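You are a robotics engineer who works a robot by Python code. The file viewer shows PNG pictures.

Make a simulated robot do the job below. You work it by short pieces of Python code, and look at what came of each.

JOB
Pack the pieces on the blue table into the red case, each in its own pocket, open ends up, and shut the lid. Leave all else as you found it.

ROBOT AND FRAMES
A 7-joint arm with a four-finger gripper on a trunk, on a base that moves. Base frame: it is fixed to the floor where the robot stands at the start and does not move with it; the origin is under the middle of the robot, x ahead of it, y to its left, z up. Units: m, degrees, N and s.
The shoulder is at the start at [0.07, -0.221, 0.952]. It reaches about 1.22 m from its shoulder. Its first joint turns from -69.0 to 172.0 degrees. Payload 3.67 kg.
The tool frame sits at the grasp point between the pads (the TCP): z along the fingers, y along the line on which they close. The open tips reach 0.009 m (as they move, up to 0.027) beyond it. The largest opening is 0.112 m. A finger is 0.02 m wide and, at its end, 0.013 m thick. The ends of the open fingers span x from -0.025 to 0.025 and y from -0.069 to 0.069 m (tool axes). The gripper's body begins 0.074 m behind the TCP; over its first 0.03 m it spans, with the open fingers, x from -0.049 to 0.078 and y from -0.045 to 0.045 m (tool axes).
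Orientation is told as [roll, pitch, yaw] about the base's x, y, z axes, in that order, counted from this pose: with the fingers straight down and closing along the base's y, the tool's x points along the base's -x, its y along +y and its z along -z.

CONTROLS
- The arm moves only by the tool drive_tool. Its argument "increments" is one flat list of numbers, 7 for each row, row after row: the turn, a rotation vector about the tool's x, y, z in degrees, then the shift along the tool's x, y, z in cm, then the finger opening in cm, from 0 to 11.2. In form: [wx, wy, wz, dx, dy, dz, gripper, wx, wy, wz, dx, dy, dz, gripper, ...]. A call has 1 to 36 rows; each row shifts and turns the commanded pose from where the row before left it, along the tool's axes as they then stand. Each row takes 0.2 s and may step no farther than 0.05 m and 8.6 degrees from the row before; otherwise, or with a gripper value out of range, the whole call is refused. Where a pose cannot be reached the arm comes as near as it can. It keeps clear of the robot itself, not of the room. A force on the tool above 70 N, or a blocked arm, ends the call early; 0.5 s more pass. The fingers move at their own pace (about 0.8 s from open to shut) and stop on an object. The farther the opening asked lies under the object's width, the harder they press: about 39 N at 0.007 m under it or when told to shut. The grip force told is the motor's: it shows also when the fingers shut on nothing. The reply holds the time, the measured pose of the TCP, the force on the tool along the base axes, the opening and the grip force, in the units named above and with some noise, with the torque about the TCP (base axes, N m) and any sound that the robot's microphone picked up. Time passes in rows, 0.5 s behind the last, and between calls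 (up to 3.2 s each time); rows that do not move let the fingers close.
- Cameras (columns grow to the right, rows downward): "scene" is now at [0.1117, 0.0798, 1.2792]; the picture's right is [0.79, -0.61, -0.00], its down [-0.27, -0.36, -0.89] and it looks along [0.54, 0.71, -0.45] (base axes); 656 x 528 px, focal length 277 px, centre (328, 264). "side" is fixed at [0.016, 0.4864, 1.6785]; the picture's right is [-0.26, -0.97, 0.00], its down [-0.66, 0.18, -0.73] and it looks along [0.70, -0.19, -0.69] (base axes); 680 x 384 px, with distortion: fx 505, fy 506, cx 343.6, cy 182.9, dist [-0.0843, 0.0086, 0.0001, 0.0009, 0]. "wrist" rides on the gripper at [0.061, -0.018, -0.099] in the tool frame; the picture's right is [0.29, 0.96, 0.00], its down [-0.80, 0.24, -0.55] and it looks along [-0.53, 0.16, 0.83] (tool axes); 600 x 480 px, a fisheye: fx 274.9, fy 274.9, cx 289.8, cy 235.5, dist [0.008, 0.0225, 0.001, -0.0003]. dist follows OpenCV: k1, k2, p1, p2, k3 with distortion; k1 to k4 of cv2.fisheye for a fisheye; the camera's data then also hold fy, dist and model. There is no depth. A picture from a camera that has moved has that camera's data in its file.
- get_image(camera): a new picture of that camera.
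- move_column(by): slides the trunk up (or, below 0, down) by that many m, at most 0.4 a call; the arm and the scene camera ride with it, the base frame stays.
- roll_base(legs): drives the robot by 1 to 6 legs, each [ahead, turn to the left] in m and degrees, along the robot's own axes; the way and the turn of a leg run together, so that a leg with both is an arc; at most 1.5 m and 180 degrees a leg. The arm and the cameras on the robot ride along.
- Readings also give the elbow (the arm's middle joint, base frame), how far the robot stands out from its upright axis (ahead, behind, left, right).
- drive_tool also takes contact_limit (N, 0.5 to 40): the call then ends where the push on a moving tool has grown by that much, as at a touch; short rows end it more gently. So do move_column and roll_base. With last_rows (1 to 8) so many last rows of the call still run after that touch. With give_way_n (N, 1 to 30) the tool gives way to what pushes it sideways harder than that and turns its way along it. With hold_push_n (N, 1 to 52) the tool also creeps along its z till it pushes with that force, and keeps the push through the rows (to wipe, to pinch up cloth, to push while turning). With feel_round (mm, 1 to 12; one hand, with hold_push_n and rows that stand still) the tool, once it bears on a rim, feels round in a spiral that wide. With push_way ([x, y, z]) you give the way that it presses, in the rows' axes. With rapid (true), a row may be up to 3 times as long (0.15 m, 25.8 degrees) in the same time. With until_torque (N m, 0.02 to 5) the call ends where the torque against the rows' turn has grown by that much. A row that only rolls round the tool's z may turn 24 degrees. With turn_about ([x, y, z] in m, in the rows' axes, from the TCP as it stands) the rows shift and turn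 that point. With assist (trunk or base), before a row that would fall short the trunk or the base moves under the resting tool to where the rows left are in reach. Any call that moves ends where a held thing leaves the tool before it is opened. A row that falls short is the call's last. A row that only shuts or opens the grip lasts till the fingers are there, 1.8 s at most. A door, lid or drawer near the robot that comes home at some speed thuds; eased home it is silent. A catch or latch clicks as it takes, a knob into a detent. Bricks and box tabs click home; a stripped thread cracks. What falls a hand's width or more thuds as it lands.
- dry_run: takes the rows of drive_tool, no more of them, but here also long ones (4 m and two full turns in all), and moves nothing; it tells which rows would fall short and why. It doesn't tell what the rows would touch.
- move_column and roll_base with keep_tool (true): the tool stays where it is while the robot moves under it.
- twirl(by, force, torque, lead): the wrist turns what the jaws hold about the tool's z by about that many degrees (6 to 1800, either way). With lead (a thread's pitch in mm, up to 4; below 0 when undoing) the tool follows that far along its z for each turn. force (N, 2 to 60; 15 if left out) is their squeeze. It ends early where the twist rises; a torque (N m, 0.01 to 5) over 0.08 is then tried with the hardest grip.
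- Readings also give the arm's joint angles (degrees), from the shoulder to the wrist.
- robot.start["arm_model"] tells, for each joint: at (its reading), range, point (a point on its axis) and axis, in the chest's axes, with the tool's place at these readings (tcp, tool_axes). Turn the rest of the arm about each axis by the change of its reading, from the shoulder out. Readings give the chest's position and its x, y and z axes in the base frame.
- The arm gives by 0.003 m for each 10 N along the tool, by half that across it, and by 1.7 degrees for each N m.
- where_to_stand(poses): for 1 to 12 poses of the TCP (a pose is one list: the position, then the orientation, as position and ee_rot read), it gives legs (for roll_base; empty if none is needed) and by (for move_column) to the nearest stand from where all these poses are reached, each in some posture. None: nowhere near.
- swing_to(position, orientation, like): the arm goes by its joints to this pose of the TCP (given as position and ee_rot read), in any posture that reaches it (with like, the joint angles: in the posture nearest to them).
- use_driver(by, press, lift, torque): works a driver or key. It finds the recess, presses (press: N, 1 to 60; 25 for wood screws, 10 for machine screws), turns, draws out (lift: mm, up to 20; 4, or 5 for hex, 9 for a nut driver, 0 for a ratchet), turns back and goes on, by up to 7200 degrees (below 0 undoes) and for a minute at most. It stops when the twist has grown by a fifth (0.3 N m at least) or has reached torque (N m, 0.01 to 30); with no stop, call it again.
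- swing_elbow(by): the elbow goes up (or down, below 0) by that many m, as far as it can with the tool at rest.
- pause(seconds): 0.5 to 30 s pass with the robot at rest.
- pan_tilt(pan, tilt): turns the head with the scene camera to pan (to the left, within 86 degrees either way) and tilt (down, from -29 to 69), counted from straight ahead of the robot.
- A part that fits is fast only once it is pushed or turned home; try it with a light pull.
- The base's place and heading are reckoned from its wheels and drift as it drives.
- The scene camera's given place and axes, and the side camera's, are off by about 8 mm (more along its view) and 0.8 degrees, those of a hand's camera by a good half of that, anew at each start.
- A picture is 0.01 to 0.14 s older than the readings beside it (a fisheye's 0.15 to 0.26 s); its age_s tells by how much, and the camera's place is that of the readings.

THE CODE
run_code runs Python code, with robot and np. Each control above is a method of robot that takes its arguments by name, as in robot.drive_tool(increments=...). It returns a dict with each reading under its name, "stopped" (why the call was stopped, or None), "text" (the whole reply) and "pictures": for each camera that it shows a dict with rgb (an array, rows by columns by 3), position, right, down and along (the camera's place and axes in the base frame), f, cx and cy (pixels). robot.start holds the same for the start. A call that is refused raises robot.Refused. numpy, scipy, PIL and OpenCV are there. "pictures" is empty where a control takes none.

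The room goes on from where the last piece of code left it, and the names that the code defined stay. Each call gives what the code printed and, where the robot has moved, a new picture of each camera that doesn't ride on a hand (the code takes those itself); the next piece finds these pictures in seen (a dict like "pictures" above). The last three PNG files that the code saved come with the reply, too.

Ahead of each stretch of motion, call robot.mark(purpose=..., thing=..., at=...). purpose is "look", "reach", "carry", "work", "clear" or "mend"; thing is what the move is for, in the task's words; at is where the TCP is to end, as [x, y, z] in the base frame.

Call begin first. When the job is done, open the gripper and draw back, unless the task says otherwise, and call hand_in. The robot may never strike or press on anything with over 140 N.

Request:
begin()

```text
The code runs in /workdir/runs/start0.
time: 0.0
position: [0.8879, -0.3705, 1.0194]
ee_rot: [0.1, 0.0, 0.0]
contact_force: [-0.7, 0.1, 0.3]
moment: [-0.01, 0.0, -0.02]
width: 0.1121
gripper_force: 0.0
joint angles: [141.2, 7.8, -5.9, 65.7, -2.4, -74.9, -8.9]
elbow: [0.4215, -0.2949, 1.3306]
trunk travel left (down, up): [-0.4, 0.44]
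robot x, y, heading: [-0.0006, 0.0037, 0.1]
stands out: [0.938, 0.28, 0.3, 0.449]
chest position: [0.0005, -0.0004, 0.9519]
chest axes: [[1.0, 0.0, -0.0002], [0.0, 1.0, 0.0004], [0.0002, -0.0004, 1.0]]
head pan, tilt: [52.6, 26.6]
at 0 s; pictures: scene, side
```

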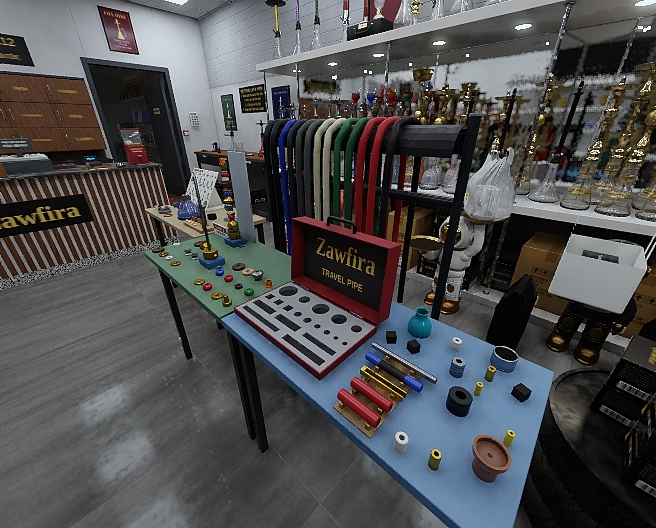

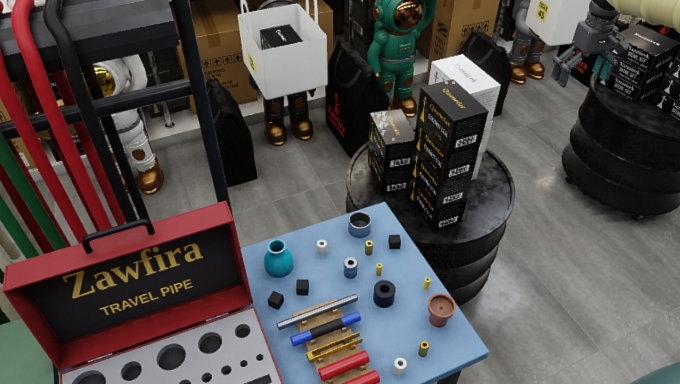

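```python
import json
from PIL import Image
print({k:(v if k not in('pictures',) else list(v)) for k,v in robot.start.items()})
for c in ['scene','side','wrist']:
    r=robot.get_image(camera=c)
    p=r['pictures'][c]
    print(c,{k:v for k,v in p.items() if k!='rgb'})
    im=Image.fromarray(p['rgb']); 
    if c=='scene': im=im.crop((200,190,580,528)).resize((380*4,338*4),Image.BICUBIC)
    if c=='side': im=im.crop((0,180,520,384)).resize((520*3,204*3),Image.BICUBIC)
    im.save(c+'.png')
```

```text
{'stopped': None, 'text': 'time: 0.0\nposition: [0.8879, -0.3705, 1.0194]\nee_rot: [0.1, 0.0, 0.0]\ncontact_force: [-0.7, 0.1, 0.3]\nmoment: [-0.01, 0.0, -0.02]\nwidth: 0.1121\ngripper_force: 0.0\njoint angles: [141.2, 7.8, -5.9, 65.7, -2.4, -74.9, -8.9]\nelbow: [0.4215, -0.2949, 1.3306]\ntrunk travel left (down, up): [-0.4, 0.44]\nrobot x, y, heading: [-0.0006, 0.0037, 0.1]\nstands out: [0.938, 0.28, 0.3, 0.449]\nchest position: [0.0005, -0.0004, 0.9519]\nchest axes: [[1.0, 0.0, -0.0002], [0.0, 1.0, 0.0004], [0.0002, -0.0004, 1.0]]\nhead pan, tilt: [52.6, 26.6]', 'time': 0.0, 'position': [0.8879, -0.3705, 1.0194], 'ee_rot': [0.1, 0.0, 0.0], 'contact_force': [-0.7, 0.1, 0.3], 'moment': [-0.01, 0.0, -0.02], 'width': 0.1121, 'gripper_force': 0.0, 'joint angles': [141.2, 7.8, -5.9, 65.7, -2.4, -74.9, -8.9], 'elbow': [0.4215, -0.2949, 1.3306], 'trunk travel left (down, up)': [-0.4, 0.44], 'robot x, y, heading': [-0.0006, 0.0037, 0.1], 'stands out': [0.938, 0.28, 0.3, 0.449], 'chest position': [0.0005, -0.0004, 0.9519], 'chest axes': [[1.0, 0.0, -0.0002], [0.0, 1.0, 0.0004], [0.0002, -0.0004, 1.0]], 'head pan, tilt': [52.6, 26.6], 'pictures': ['scene', 'wrist', 'side'], 'arm_model': {'at': [141.21, 7.81, -5.93, 65.73, -2.38, -74.87, -8.9], 'range': [[-66.0, 170.0], [-23.0, 147.0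], [-147.0, 147.0], [2.0, 144.0], [-164.0, 164.0], [-115.0, 115.0], [-172.0, 172.0]], 'point': [[0.0698, -0.1358, 0.0001], [0.0698, -0.2211, 0.0002], [0.1666, -0.2423, 0.1207], [0.4205, -0.2954, 0.3787], [0.5761, -0.3213, 0.374], [0.8875, -0.3701, 0.289], [0.8875, -0.3701, 0.234]], 'axis': [[0.0, -1.0, 0.0004], [0.7796, -0.0002, -0.6263], [0.6204, -0.1356, 0.7724], [0.1653, 0.9854, 0.0403], [0.9539, -0.1493, -0.2603], [-0.1547, -0.988, -0.0003], [0.0008, 0.0001, -1.0]], 'slides': [False, False, False, False, False, False, False], 'tcp': [0.8877, -0.37, 0.0675], 'tool_axes': [[-1.0, 0.0, -0.0008], [0.0, 1.0, 0.0001], [0.0008, 0.0001, -1.0]]}}
scene {'position': array([0.1117, 0.0798, 1.2792]), 'right': array([ 7.941e-01, -6.078e-01, -4.000e-04]), 'down': array([-0.2725, -0.3555, -0.8941]), 'along': array([ 0.5433,  0.7101, -0.4479]), 'f': 277.1, 'cx': 328.0, 'cy': 264.0, 'age_s': 0.04}
side {'position': array([0.016 , 0.4864, 1.6785]), 'right': array([-0.2568, -0.9665,  0.    ]), 'down': array([-0.6649,  0.1767, -0.7258]), 'along': array([ 0.7014, -0.1864, -0.6879]), 'f': 505.0, 'cx': 343.6, 'cy': 182.9, 'fy': 506.0, 'dist': array([-0.0843,  0.0086,  0.0001,  0.0009,  0.    ]), 'model': 'radial', 'age_s': 0.021}
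wrist {'position': array([ 0.8278, -0.3878,  1.1172]), 'right': array([-2.891e-01,  9.573e-01,  3.000e-04]), 'down': array([0.7968, 0.2404, 0.5543]), 'along': array([ 0.5305,  0.1605, -0.8323]), 'f': 274.9, 'cx': 289.8, 'cy': 235.5, 'fy': 274.9, 'dist': array([ 0.008 ,  0.0225,  0.001 , -0.0003]), 'model': 'fisheye', 'age_s': 0.174}
at 0 s; pictures: scene.png, side.png, wrist.png
```

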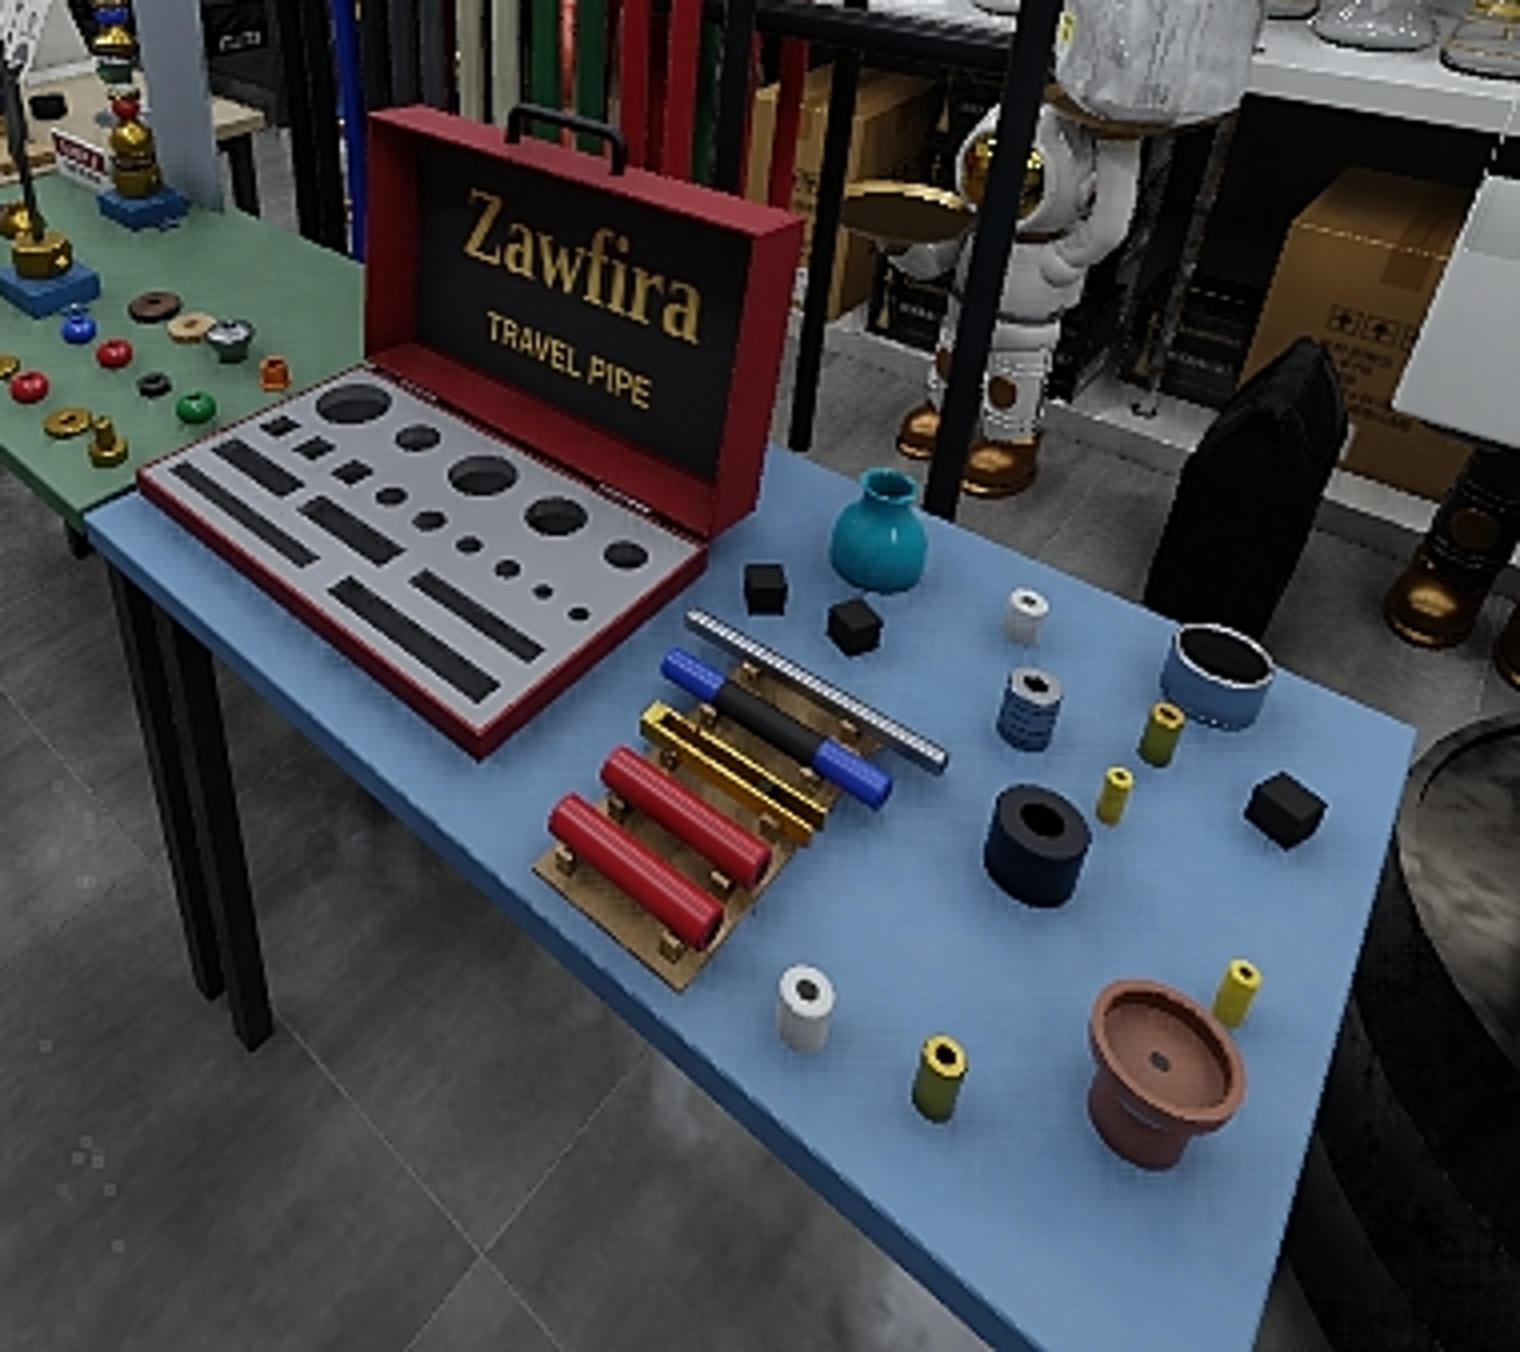

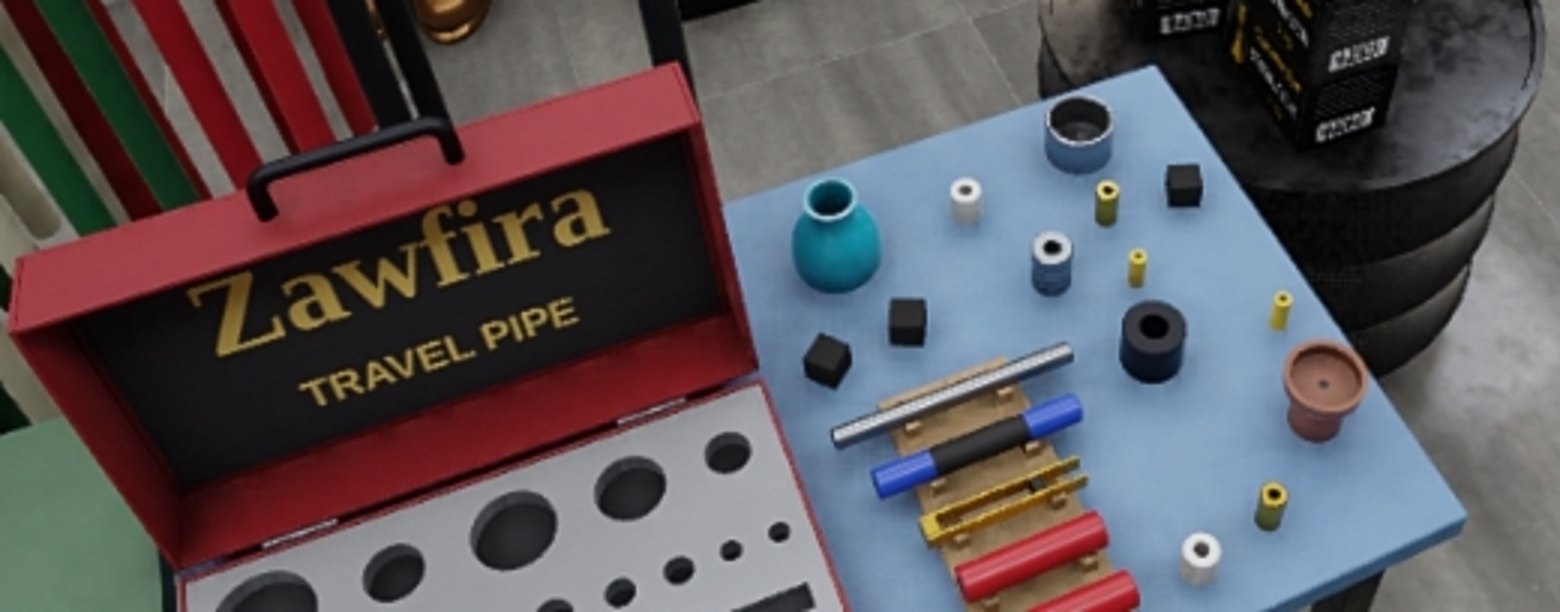

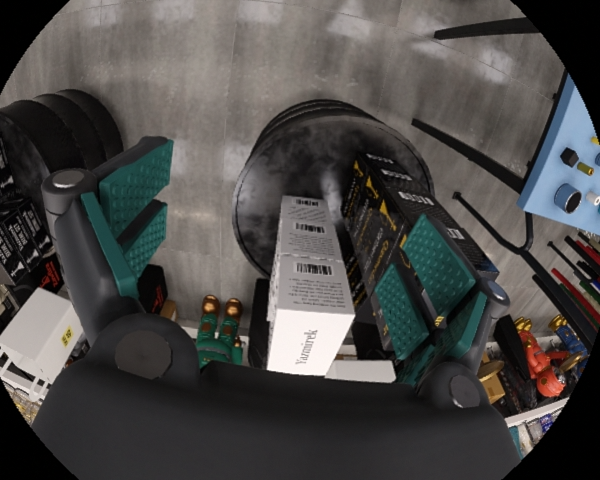

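```python
import cv2
from scipy.spatial.transform import Rotation as Rot
from scipy.optimize import least_squares
def Rcam(p):
    M=np.array([p['right'],p['down'],p['along']],float)
    u,s,vt=np.linalg.svd(M); return u@vt
def Kof(p): return np.array([[p['f'],0,p['cx']],[0,p.get('fy',p['f']),p['cy']],[0,0,1.]])
def ray(p,uv):
    uv=np.array(uv,float).reshape(-1,1,2); K=Kof(p); m=p.get('model')
    if m=='fisheye': n=cv2.fisheye.undistortPoints(uv,K,np.array(p['dist'],float))
    elif m=='radial': n=cv2.undistortPoints(uv,K,np.array(p['dist'],float))
    else: n=cv2.undistortPoints(uv,K,None)
    n=n.reshape(-1,2); d=np.c_[n,np.ones(len(n))]@Rcam(p)
    return d/np.linalg.norm(d,axis=1,keepdims=True)
def proj(p,X):
    X=np.array(X,float).reshape(-1,3); c=(X-p['position'])@Rcam(p).T; m=p.get('model')
    fx=p['f'];fy=p.get('fy',fx)
    if m=='fisheye':
        r=np.hypot(c[:,0],c[:,1]); th=np.arctan2(r,c[:,2]); k=p['dist']
        td=th*(1+k[0]*th**2+k[1]*th**4+k[2]*th**6+k[3]*th**8); s=td/np.maximum(r,1e-12)
        return np.c_[fx*c[:,0]*s+p['cx'],fy*c[:,1]*s+p['cy']]
    x=c[:,0]/c[:,2];y=c[:,1]/c[:,2]
    if m=='radial':
        k1,k2,p1,p2,k3=p['dist'];r2=x*x+y*y;f=1+k1*r2+k2*r2*r2+k3*r2**3
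        x,y=x*f+2*p1*x*y+p2*(r2+2*x*x), y*f+p1*(r2+2*y*y)+2*p2*x*y
    return np.c_[fx*x+p['cx'],fy*y+p['cy']]
def onz(p,uv,z):
    d=ray(p,uv); t=(z-p['position'][2])/d[:,2]; return p['position']+d*t[:,None]
def tri(obs):
    A=np.zeros((3,3));b=np.zeros(3);L=[]
    for p,uv in obs:
        d=ray(p,uv)[0];M=np.eye(3)-np.outer(d,d);A+=M;b+=M@p['position'];L.append((M,p['position']))
    X=np.linalg.solve(A,b); return X,[float(np.linalg.norm(M@(X-c))) for M,c in L]
np.set_printoptions(precision=4,suppress=True,linewidth=160)
def avgpic(c,n=8):
    ims=[]
    for i in range(n):
        p=robot.get_image(camera=c)['pictures'][c]; ims.append(p['rgb'].astype(float))
    p=dict(p); p['rgb']=np.clip(np.mean(ims,0)+.5,0,255).astype(np.uint8); print('std',np.std(ims,0).mean()); return p
SC0=avgpic('scene',4); SD0=avgpic('side',4); W0=avgpic('wrist',2)
sc=lambda u,v:((u+.5)/4-.5+200,(v+.5)/4-.5+190)
sd=lambda u,v:((u+.5)/3-.5,(v+.5)/3-.5+180)
pts={'tablecorner':((1416,730),(1156,66)),'vase':((888,485),(830,198)),'white1':((1028,601),(965,189)),'cup':((1223,653),(1079,118)),
'diff':((1036,684),(1052,247)),'yb1':((1167,712),(1107,189)),'ys1':((1119,777),(1138,256)),'ring':((1042,819),(1153,325)),'ys2':((1244,970),(1284,298)),
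'bowl':((1166,1053),(1325,376)),'yb2':((944,1054),(1273,492)),'white2':((807,989),(1202,550)),'cube3':((1287,795),(1184,175)),'cube1':((765,576),(828,352)),'cube2':((855,615),(908,312)),
'P5':((626,553),(728,452)),'P4':((556,516),(630,487)),'P3':((482,475),(514,529)),'P2':((417,437),(394,572)),'s6':((579,613),(779,531)),'s5':((543,591),(731,549)),'s4':((507,568),(679,570)),
'lidR':((752,236),(699,122)),'lidRb':((806,216),(680,63)),'lidL':((371,113),(10,335)),'caseBR':((707,546),(762,381)),'hR':((617,170),(455,160)),'hL':((513,138),(267,216))}
for k,(a,b) in pts.items():
    X,e=tri([(SC0,sc(*a)),(SD0,sd(*b))]); print(k,X,np.round(e,4))
Image.fromarray(W0['rgb']).resize((1500,1200),Image.BICUBIC).save('w.png')
```

```text
std 0.5927546430161923
std 0.6013060149379312
std 0.6810746527777778
tablecorner [0.9123 0.1337 0.6954] [0.0048 0.0048]
vase [0.7586 0.4491 0.782 ] [0.008 0.008]
white1 [0.7829 0.3399 0.7323] [0.0073 0.0073]
cup [0.8311 0.2308 0.7373] [0.0058 0.0058]
diff [0.7006 0.2899 0.7438] [0.0069 0.0069]
yb1 [0.752  0.2301 0.7358] [0.0063 0.0063]
ys1 [0.6841 0.2253 0.7316] [0.0068 0.0068]
ring [0.6148 0.2358 0.7387] [0.0074 0.0074]
ys2 [0.6191 0.1297 0.7302] [0.0063 0.0063]
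bowl [0.5354 0.1331 0.7475] [0.0074 0.0074]
yb2 [0.4642 0.1977 0.735 ] [0.0088 0.0088]
white2 [0.4382 0.2573 0.7328] [0.0084 0.0084]
cube3 [0.7619 0.1606 0.7204] [0.0065 0.0065]
cube1 [0.6544 0.4721 0.7338] [0.0088 0.0088]
cube2 [0.6769 0.4081 0.7302] [0.0088 0.0088]
P5 [0.5897 0.5529 0.7348] [0.0087 0.0087]
P4 [0.579 0.622 0.733] [0.0098 0.0098]
P3 [0.5642 0.7007 0.7348] [0.0106 0.0106]
P2 [0.5506 0.7797 0.7364] [0.0105 0.0105]
s6 [0.5217 0.5269 0.7331] [0.0096 0.0096]
s5 [0.5159 0.5598 0.7336] [0.01 0.01]
s4 [0.5093 0.5948 0.7344] [0.0096 0.0096]
lidR [0.6672 0.5273 0.9848] [0.0091 0.0091]
lidRb [0.7292 0.5336 0.9803] [0.0069 0.0069]
lidL [0.6038 0.9231 0.985 ] [0.0082 0.0082]
caseBR [0.6437 0.522  0.7336] [0.0074 0.0074]
hR [0.6744 0.674  0.9866] [0.007 0.007]
hL [0.657  0.7838 0.987 ] [0.0071 0.0071]
at 0 s; pictures: w.png
```

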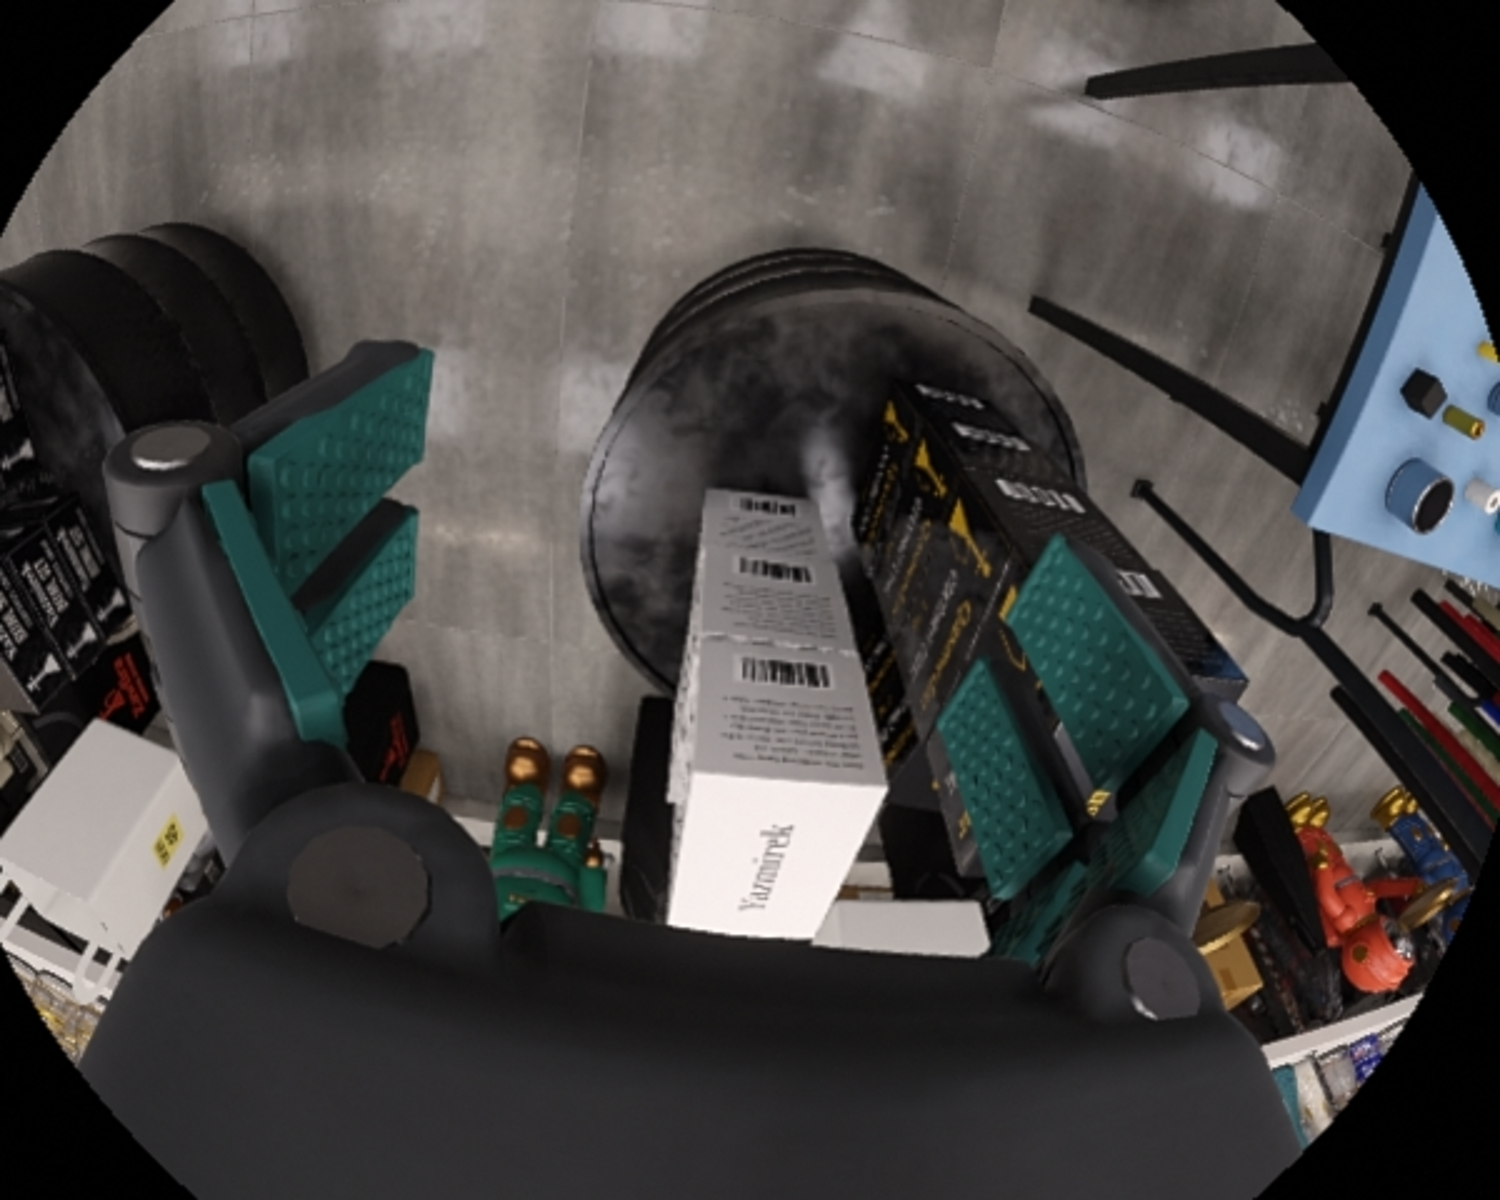

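```python
print('table corners scene',onz(SC0,[sc(85,515),sc(1416,730),sc(1030,1350),sc(1255,1350)],0.70))
print('table corners side',onz(SD0,[sd(1156,66),sd(1466,520)],0.70))
print('case',onz(SC0,[sc(138,470),sc(480,737),sc(707,546),sc(368,360)],0.733))
print('legs',onz(SC0,[sc(255,1050),sc(212,998)],0.0), onz(W0,[(1090/2.5,88/2.5),(1035/2.5,303/2.5)],0))
AM=robot.start['arm_model']
Q0=np.array(AM['at']);AX=np.array(AM['axis']);AX/=np.linalg.norm(AX,axis=1,keepdims=True);PT=np.array(AM['point']);RG=np.array(AM['range'])
T0=np.eye(4);T0[:3,:3]=np.array(AM['tool_axes']).T;T0[:3,3]=AM['tcp']
def fk(q,allp=False):
    T=np.eye(4);P=[];A=[]
    for i in range(7):
        P.append(T[:3,:3]@PT[i]+T[:3,3]);A.append(T[:3,:3]@AX[i])
        R=Rot.from_rotvec(AX[i]*np.radians(q[i]-Q0[i])).as_matrix();M=np.eye(4);M[:3,:3]=R;M[:3,3]=PT[i]-R@PT[i];T=T@M
    T=T@T0
    return (T,np.array(P),np.array(A)) if allp else T
R0=np.diag([-1.,1,-1])
def Rof(rpy): return Rot.from_euler('xyz',rpy,degrees=True).as_matrix()@R0
def rpyof(R): return Rot.from_matrix(R@R0.T).as_euler('xyz',degrees=True)
print(fk(np.zeros(7),True))
poses=[[0.53,0.86,0.80,0,0,9],[0.35,0.8,0.76,0,0,99],[0.83,0.23,0.73,0,0,9],[0.76,0.16,0.73,0,0,9],[0.44,0.26,0.73,0,0,9],[0.53,0.13,0.73,0,0,9],[0.66,0.73,1.05,0,0,9],[0.76,0.45,0.9,0,0,9]]
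print(robot.where_to_stand(poses=poses))
```

```text
table corners scene [[0.2816 0.8933 0.7   ]
 [0.899  0.1354 0.7   ]
 [0.404  0.1197 0.7   ]
 [0.476  0.0646 0.7   ]]
table corners side [[0.9135 0.1318 0.7   ]
 [0.4337 0.0605 0.7   ]]
case [[0.3275 0.8808 0.733 ]
 [0.3916 0.4797 0.733 ]
 [0.6346 0.5214 0.733 ]
 [0.5761 0.9237 0.733 ]]
legs [[0.3216 0.8202 0.    ]
 [0.3075 0.9017 0.    ]] [[0.453  0.1083 0.    ]
 [0.8324 0.1625 0.    ]]
(array([[-1.    ,  0.    ,  0.0003,  0.0702],
       [ 0.    ,  1.    , -0.0005, -0.2216],
       [-0.0003, -0.0005, -1.    , -1.2214],
       [ 0.    ,  0.    ,  0.    ,  1.    ]]), array([[ 0.0698, -0.1358,  0.0001],
       [ 0.0698, -0.2211,  0.0001],
       [ 0.0699, -0.2212, -0.1559],
       [ 0.0334, -0.2213, -0.52  ],
       [ 0.07  , -0.2214, -0.6735],
       [ 0.0701, -0.2216, -0.9999],
       [ 0.07  , -0.2216, -1.0549]]), array([[ 0.    , -1.    ,  0.0004],
       [-1.    ,  0.0001, -0.0002],
       [ 0.0003, -0.0004, -1.    ],
       [-0.0001,  1.    , -0.0005],
       [ 0.0003, -0.0004, -1.    ],
       [-0.    , -1.    ,  0.0004],
       [ 0.0003, -0.0005, -1.    ]]))
{'stopped': None, 'text': 'legs: [[0.0, -90.0], [-0.45, 0.0], [0.0, 90.0]]\nby: 0.2', 'legs': [[0.0, -90.0], [-0.45, 0.0], [0.0, 90.0]], 'by': 0.2, 'pictures': {}}
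at 0 s; pictures: scene, side
```

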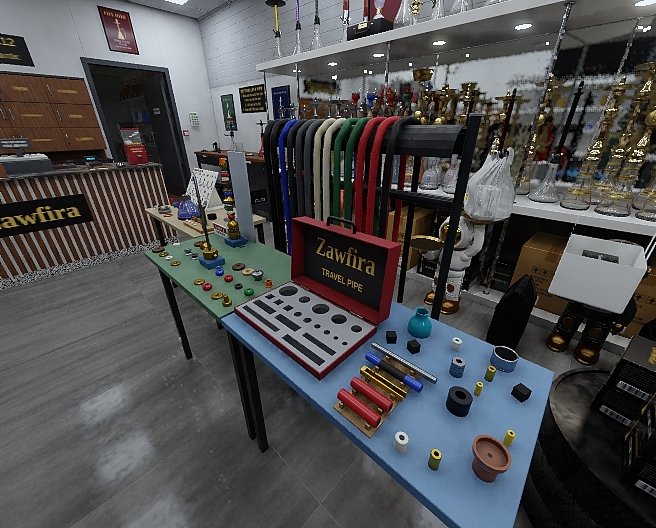

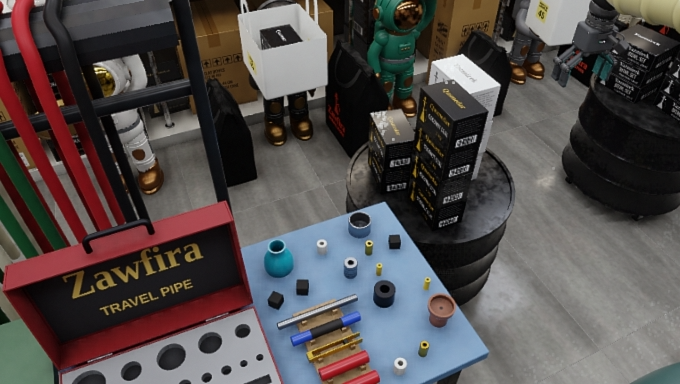

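```python
st=robot.start
Rt=Rof(st['ee_rot']); pt=np.array(st['position'])
WT=dict(W0); WT['position']=Rt.T@(W0['position']-pt)
for k in ['right','down','along']: WT[k]=Rt.T@W0[k]
print({k:WT[k] for k in ['position','right','down','along']})
w=lambda u,v:((u+.5)/2.5-.5,(v+.5)/2.5-.5)
def ony(p,uv,y):
    d=ray(p,uv); t=(y-p['position'][1])/d[:,1]; return p['position']+d*t[:,None]
print('left',ony(WT,[w(433,350),w(422,462),w(417,510),w(414,598),w(252,455),w(285,592)],-0.056))
print('right',ony(WT,[w(1060,536),w(1007,620),w(978,660),w(938,722),w(1187,705),w(1108,790),w(1072,835),w(1000,897)],0.056))
def ortho(p,z,x0,x1,y0,y1,res=0.0005,ang=0,org=(0,0)):
    xs=np.arange(x1,x0,-res);ys=np.arange(y1,y0,-res);Y,X=np.meshgrid(ys,xs)
    c,s=np.cos(np.radians(ang)),np.sin(np.radians(ang))
    P=np.c_[org[0]+c*X.ravel()-s*Y.ravel(),org[1]+s*X.ravel()+c*Y.ravel(),np.full(X.size,z)]
    uv=proj(p,P).astype(np.float32)
    return cv2.remap(p['rgb'],uv[:,0].reshape(X.shape),uv[:,1].reshape(X.shape),cv2.INTER_CUBIC)
Image.fromarray(ortho(SC0,0.733,0.28,0.92,0.03,0.98,0.0006)).save('o1.png')
Image.fromarray(ortho(SD0,0.733,0.28,0.92,0.03,0.98,0.0006)).save('o2.png')
```

```text
{'position': array([ 0.0601, -0.0171, -0.0978]), 'right': array([0.2891, 0.9573, 0.0014]), 'down': array([-0.7968,  0.2414, -0.5539]), 'along': array([-0.5305,  0.159 ,  0.8326])}
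left [[ 0.0239 -0.056   0.0076]
 [ 0.0029 -0.056   0.0082]
 [-0.0066 -0.056   0.0075]
 [-0.0275 -0.056   0.0082]
 [ 0.0272 -0.056  -0.0435]
 [ 0.007  -0.056  -0.0389]]
right [[ 0.0249  0.056   0.002 ]
 [ 0.0049  0.056   0.0029]
 [-0.0065  0.056   0.0042]
 [-0.0244  0.056   0.0041]
 [ 0.0254  0.056  -0.0432]
 [ 0.0075  0.056  -0.0421]
 [-0.0022  0.056  -0.0429]
 [-0.0221  0.056  -0.0413]]
at 0 s; pictures: o1.png, o2.png
```

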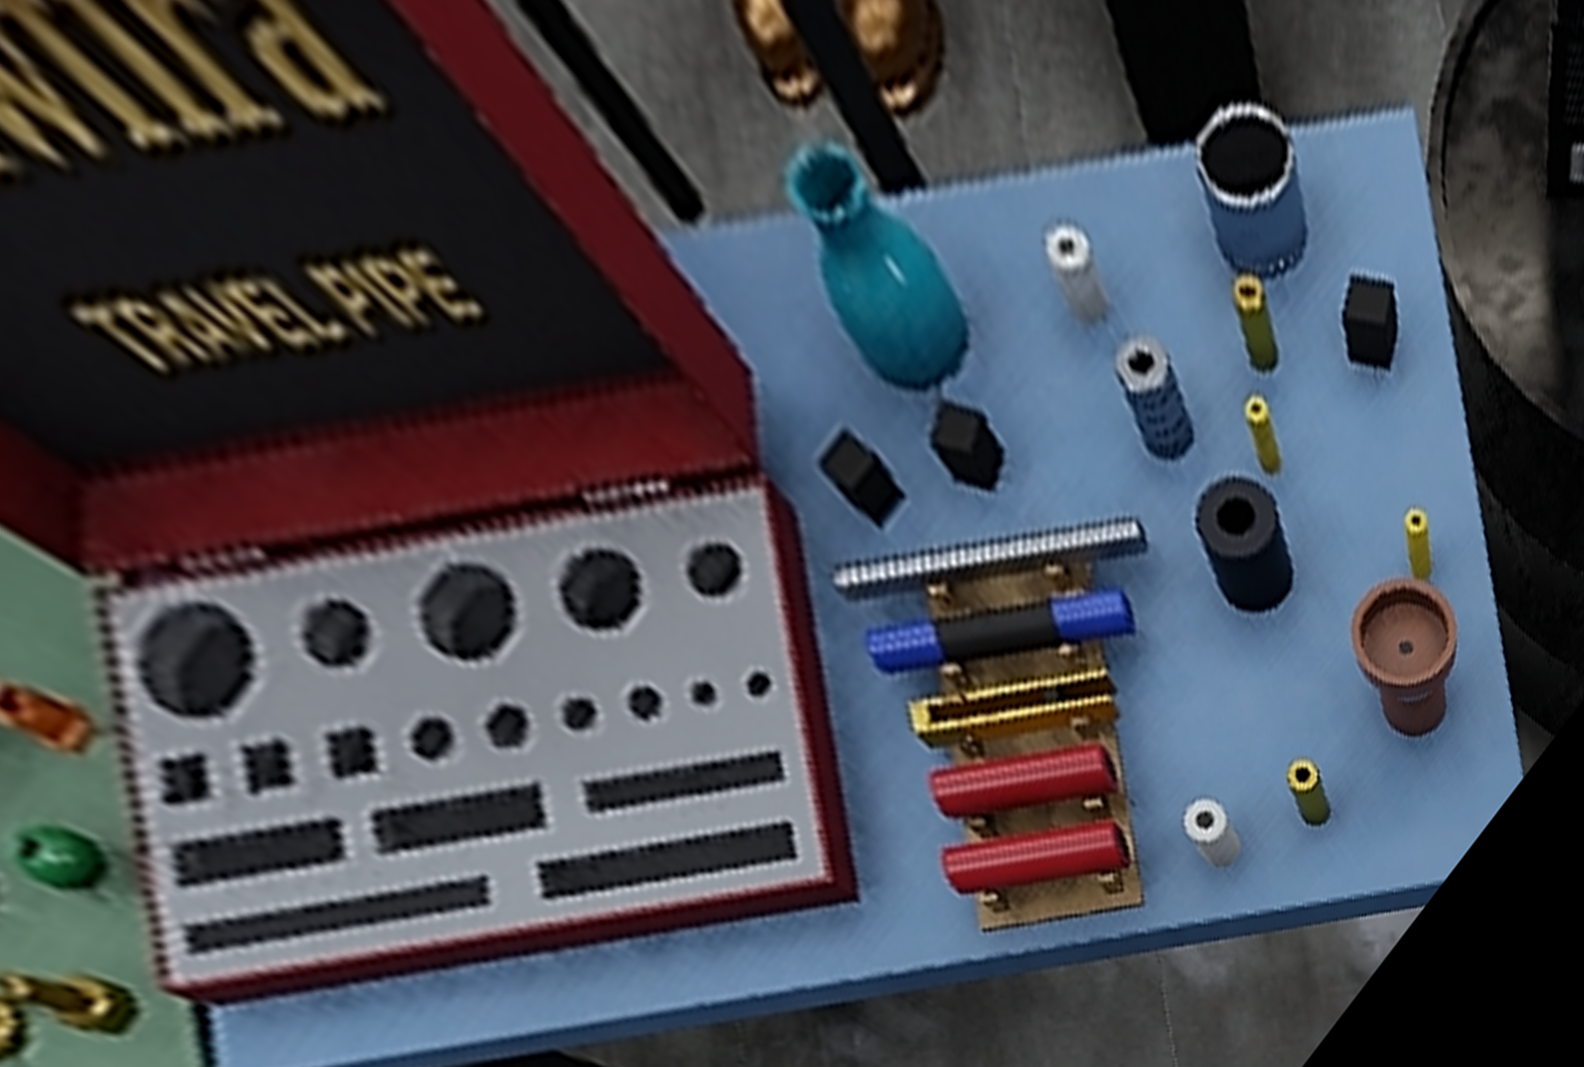

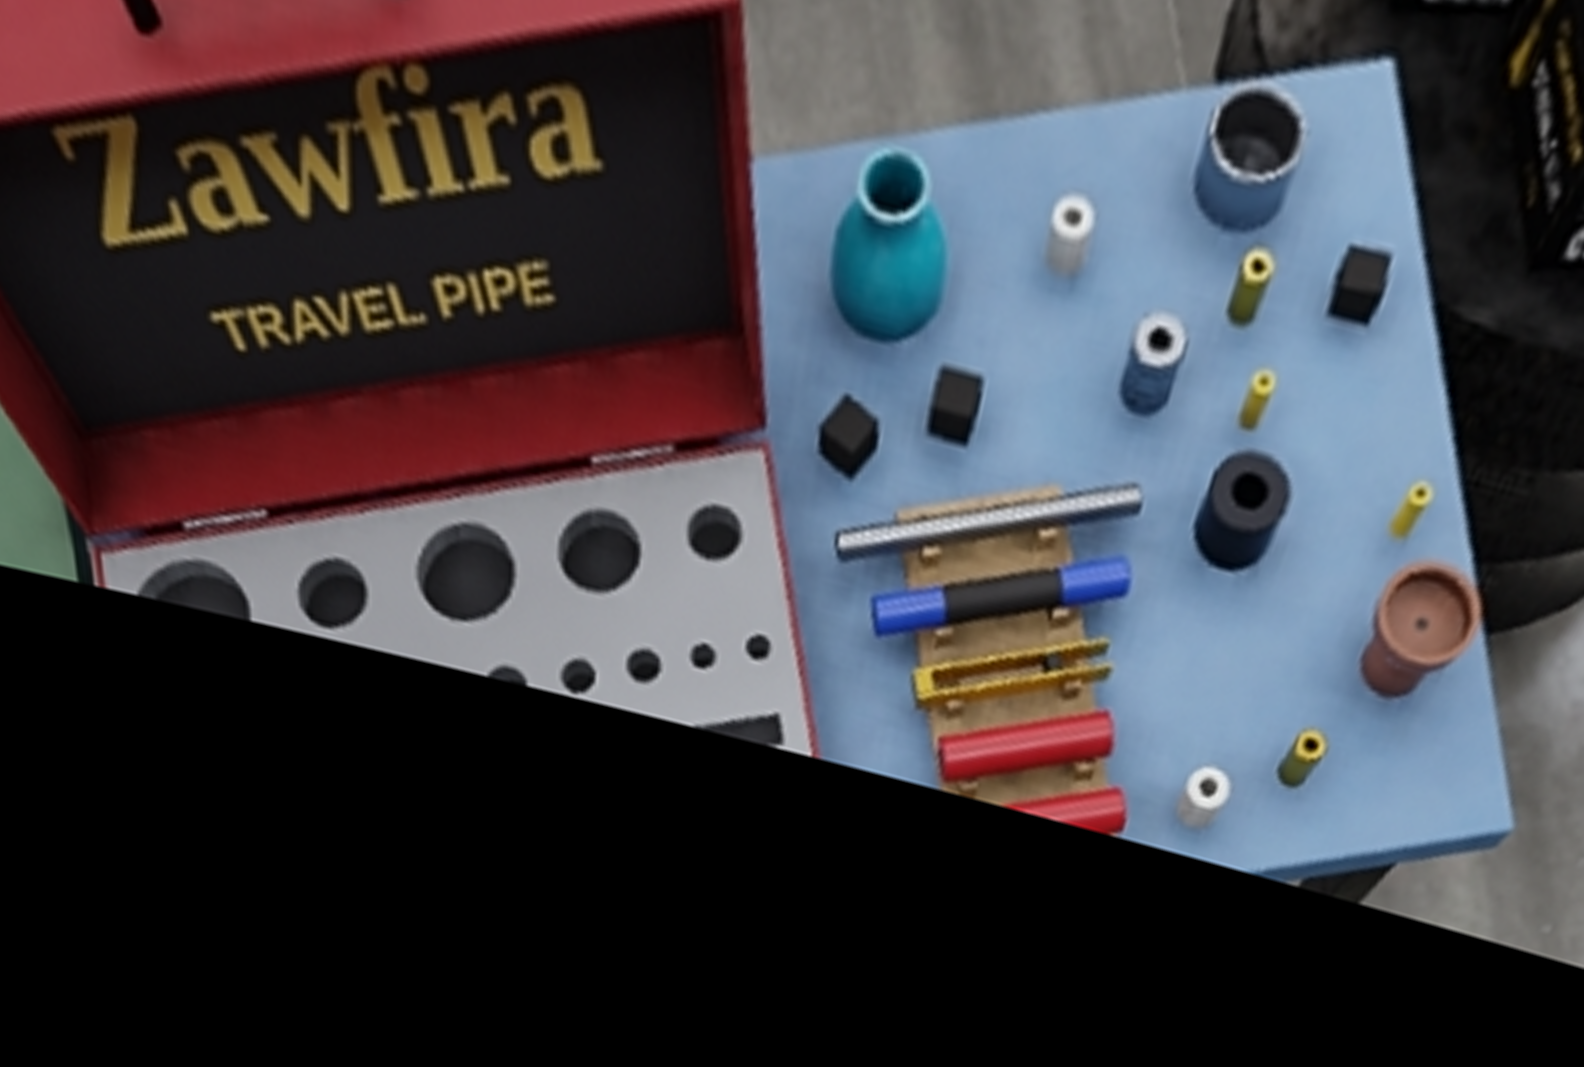

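```python
robot.mark(purpose='look',thing='floor on the way to the blue table',at=[0.888,-0.37,1.019])
r=robot.pan_tilt(pan=86,tilt=52)
print(r['text'])
p=robot.get_image(camera='scene')['pictures']['scene']; SC1=p
Image.fromarray(ortho(p,0.0,-1.0,1.0,-0.3,1.6,0.002)).save('o1.png')
```

```text
time: 1.4
position: [0.8879, -0.3705, 1.0194]
ee_rot: [0.1, 0.0, 0.0]
contact_force: [0.0, 0.5, -0.3]
moment: [-0.04, -0.01, 0.01]
width: 0.1121
gripper_force: 0.1
joint angles: [141.2, 7.8, -5.9, 65.7, -2.4, -74.9, -8.9]
elbow: [0.4215, -0.2949, 1.3306]
trunk travel left (down, up): [-0.4, 0.44]
robot x, y, heading: [-0.0006, 0.0037, 0.1]
stands out: [0.938, 0.28, 0.3, 0.449]
chest position: [0.0005, -0.0004, 0.9519]
chest axes: [[1.0, 0.0, -0.0002], [0.0, 1.0, 0.0004], [0.0002, -0.0004, 1.0]]
head pan, tilt: [85.9, 52.0]
at 1 s; pictures: scene, side, o1.png
```

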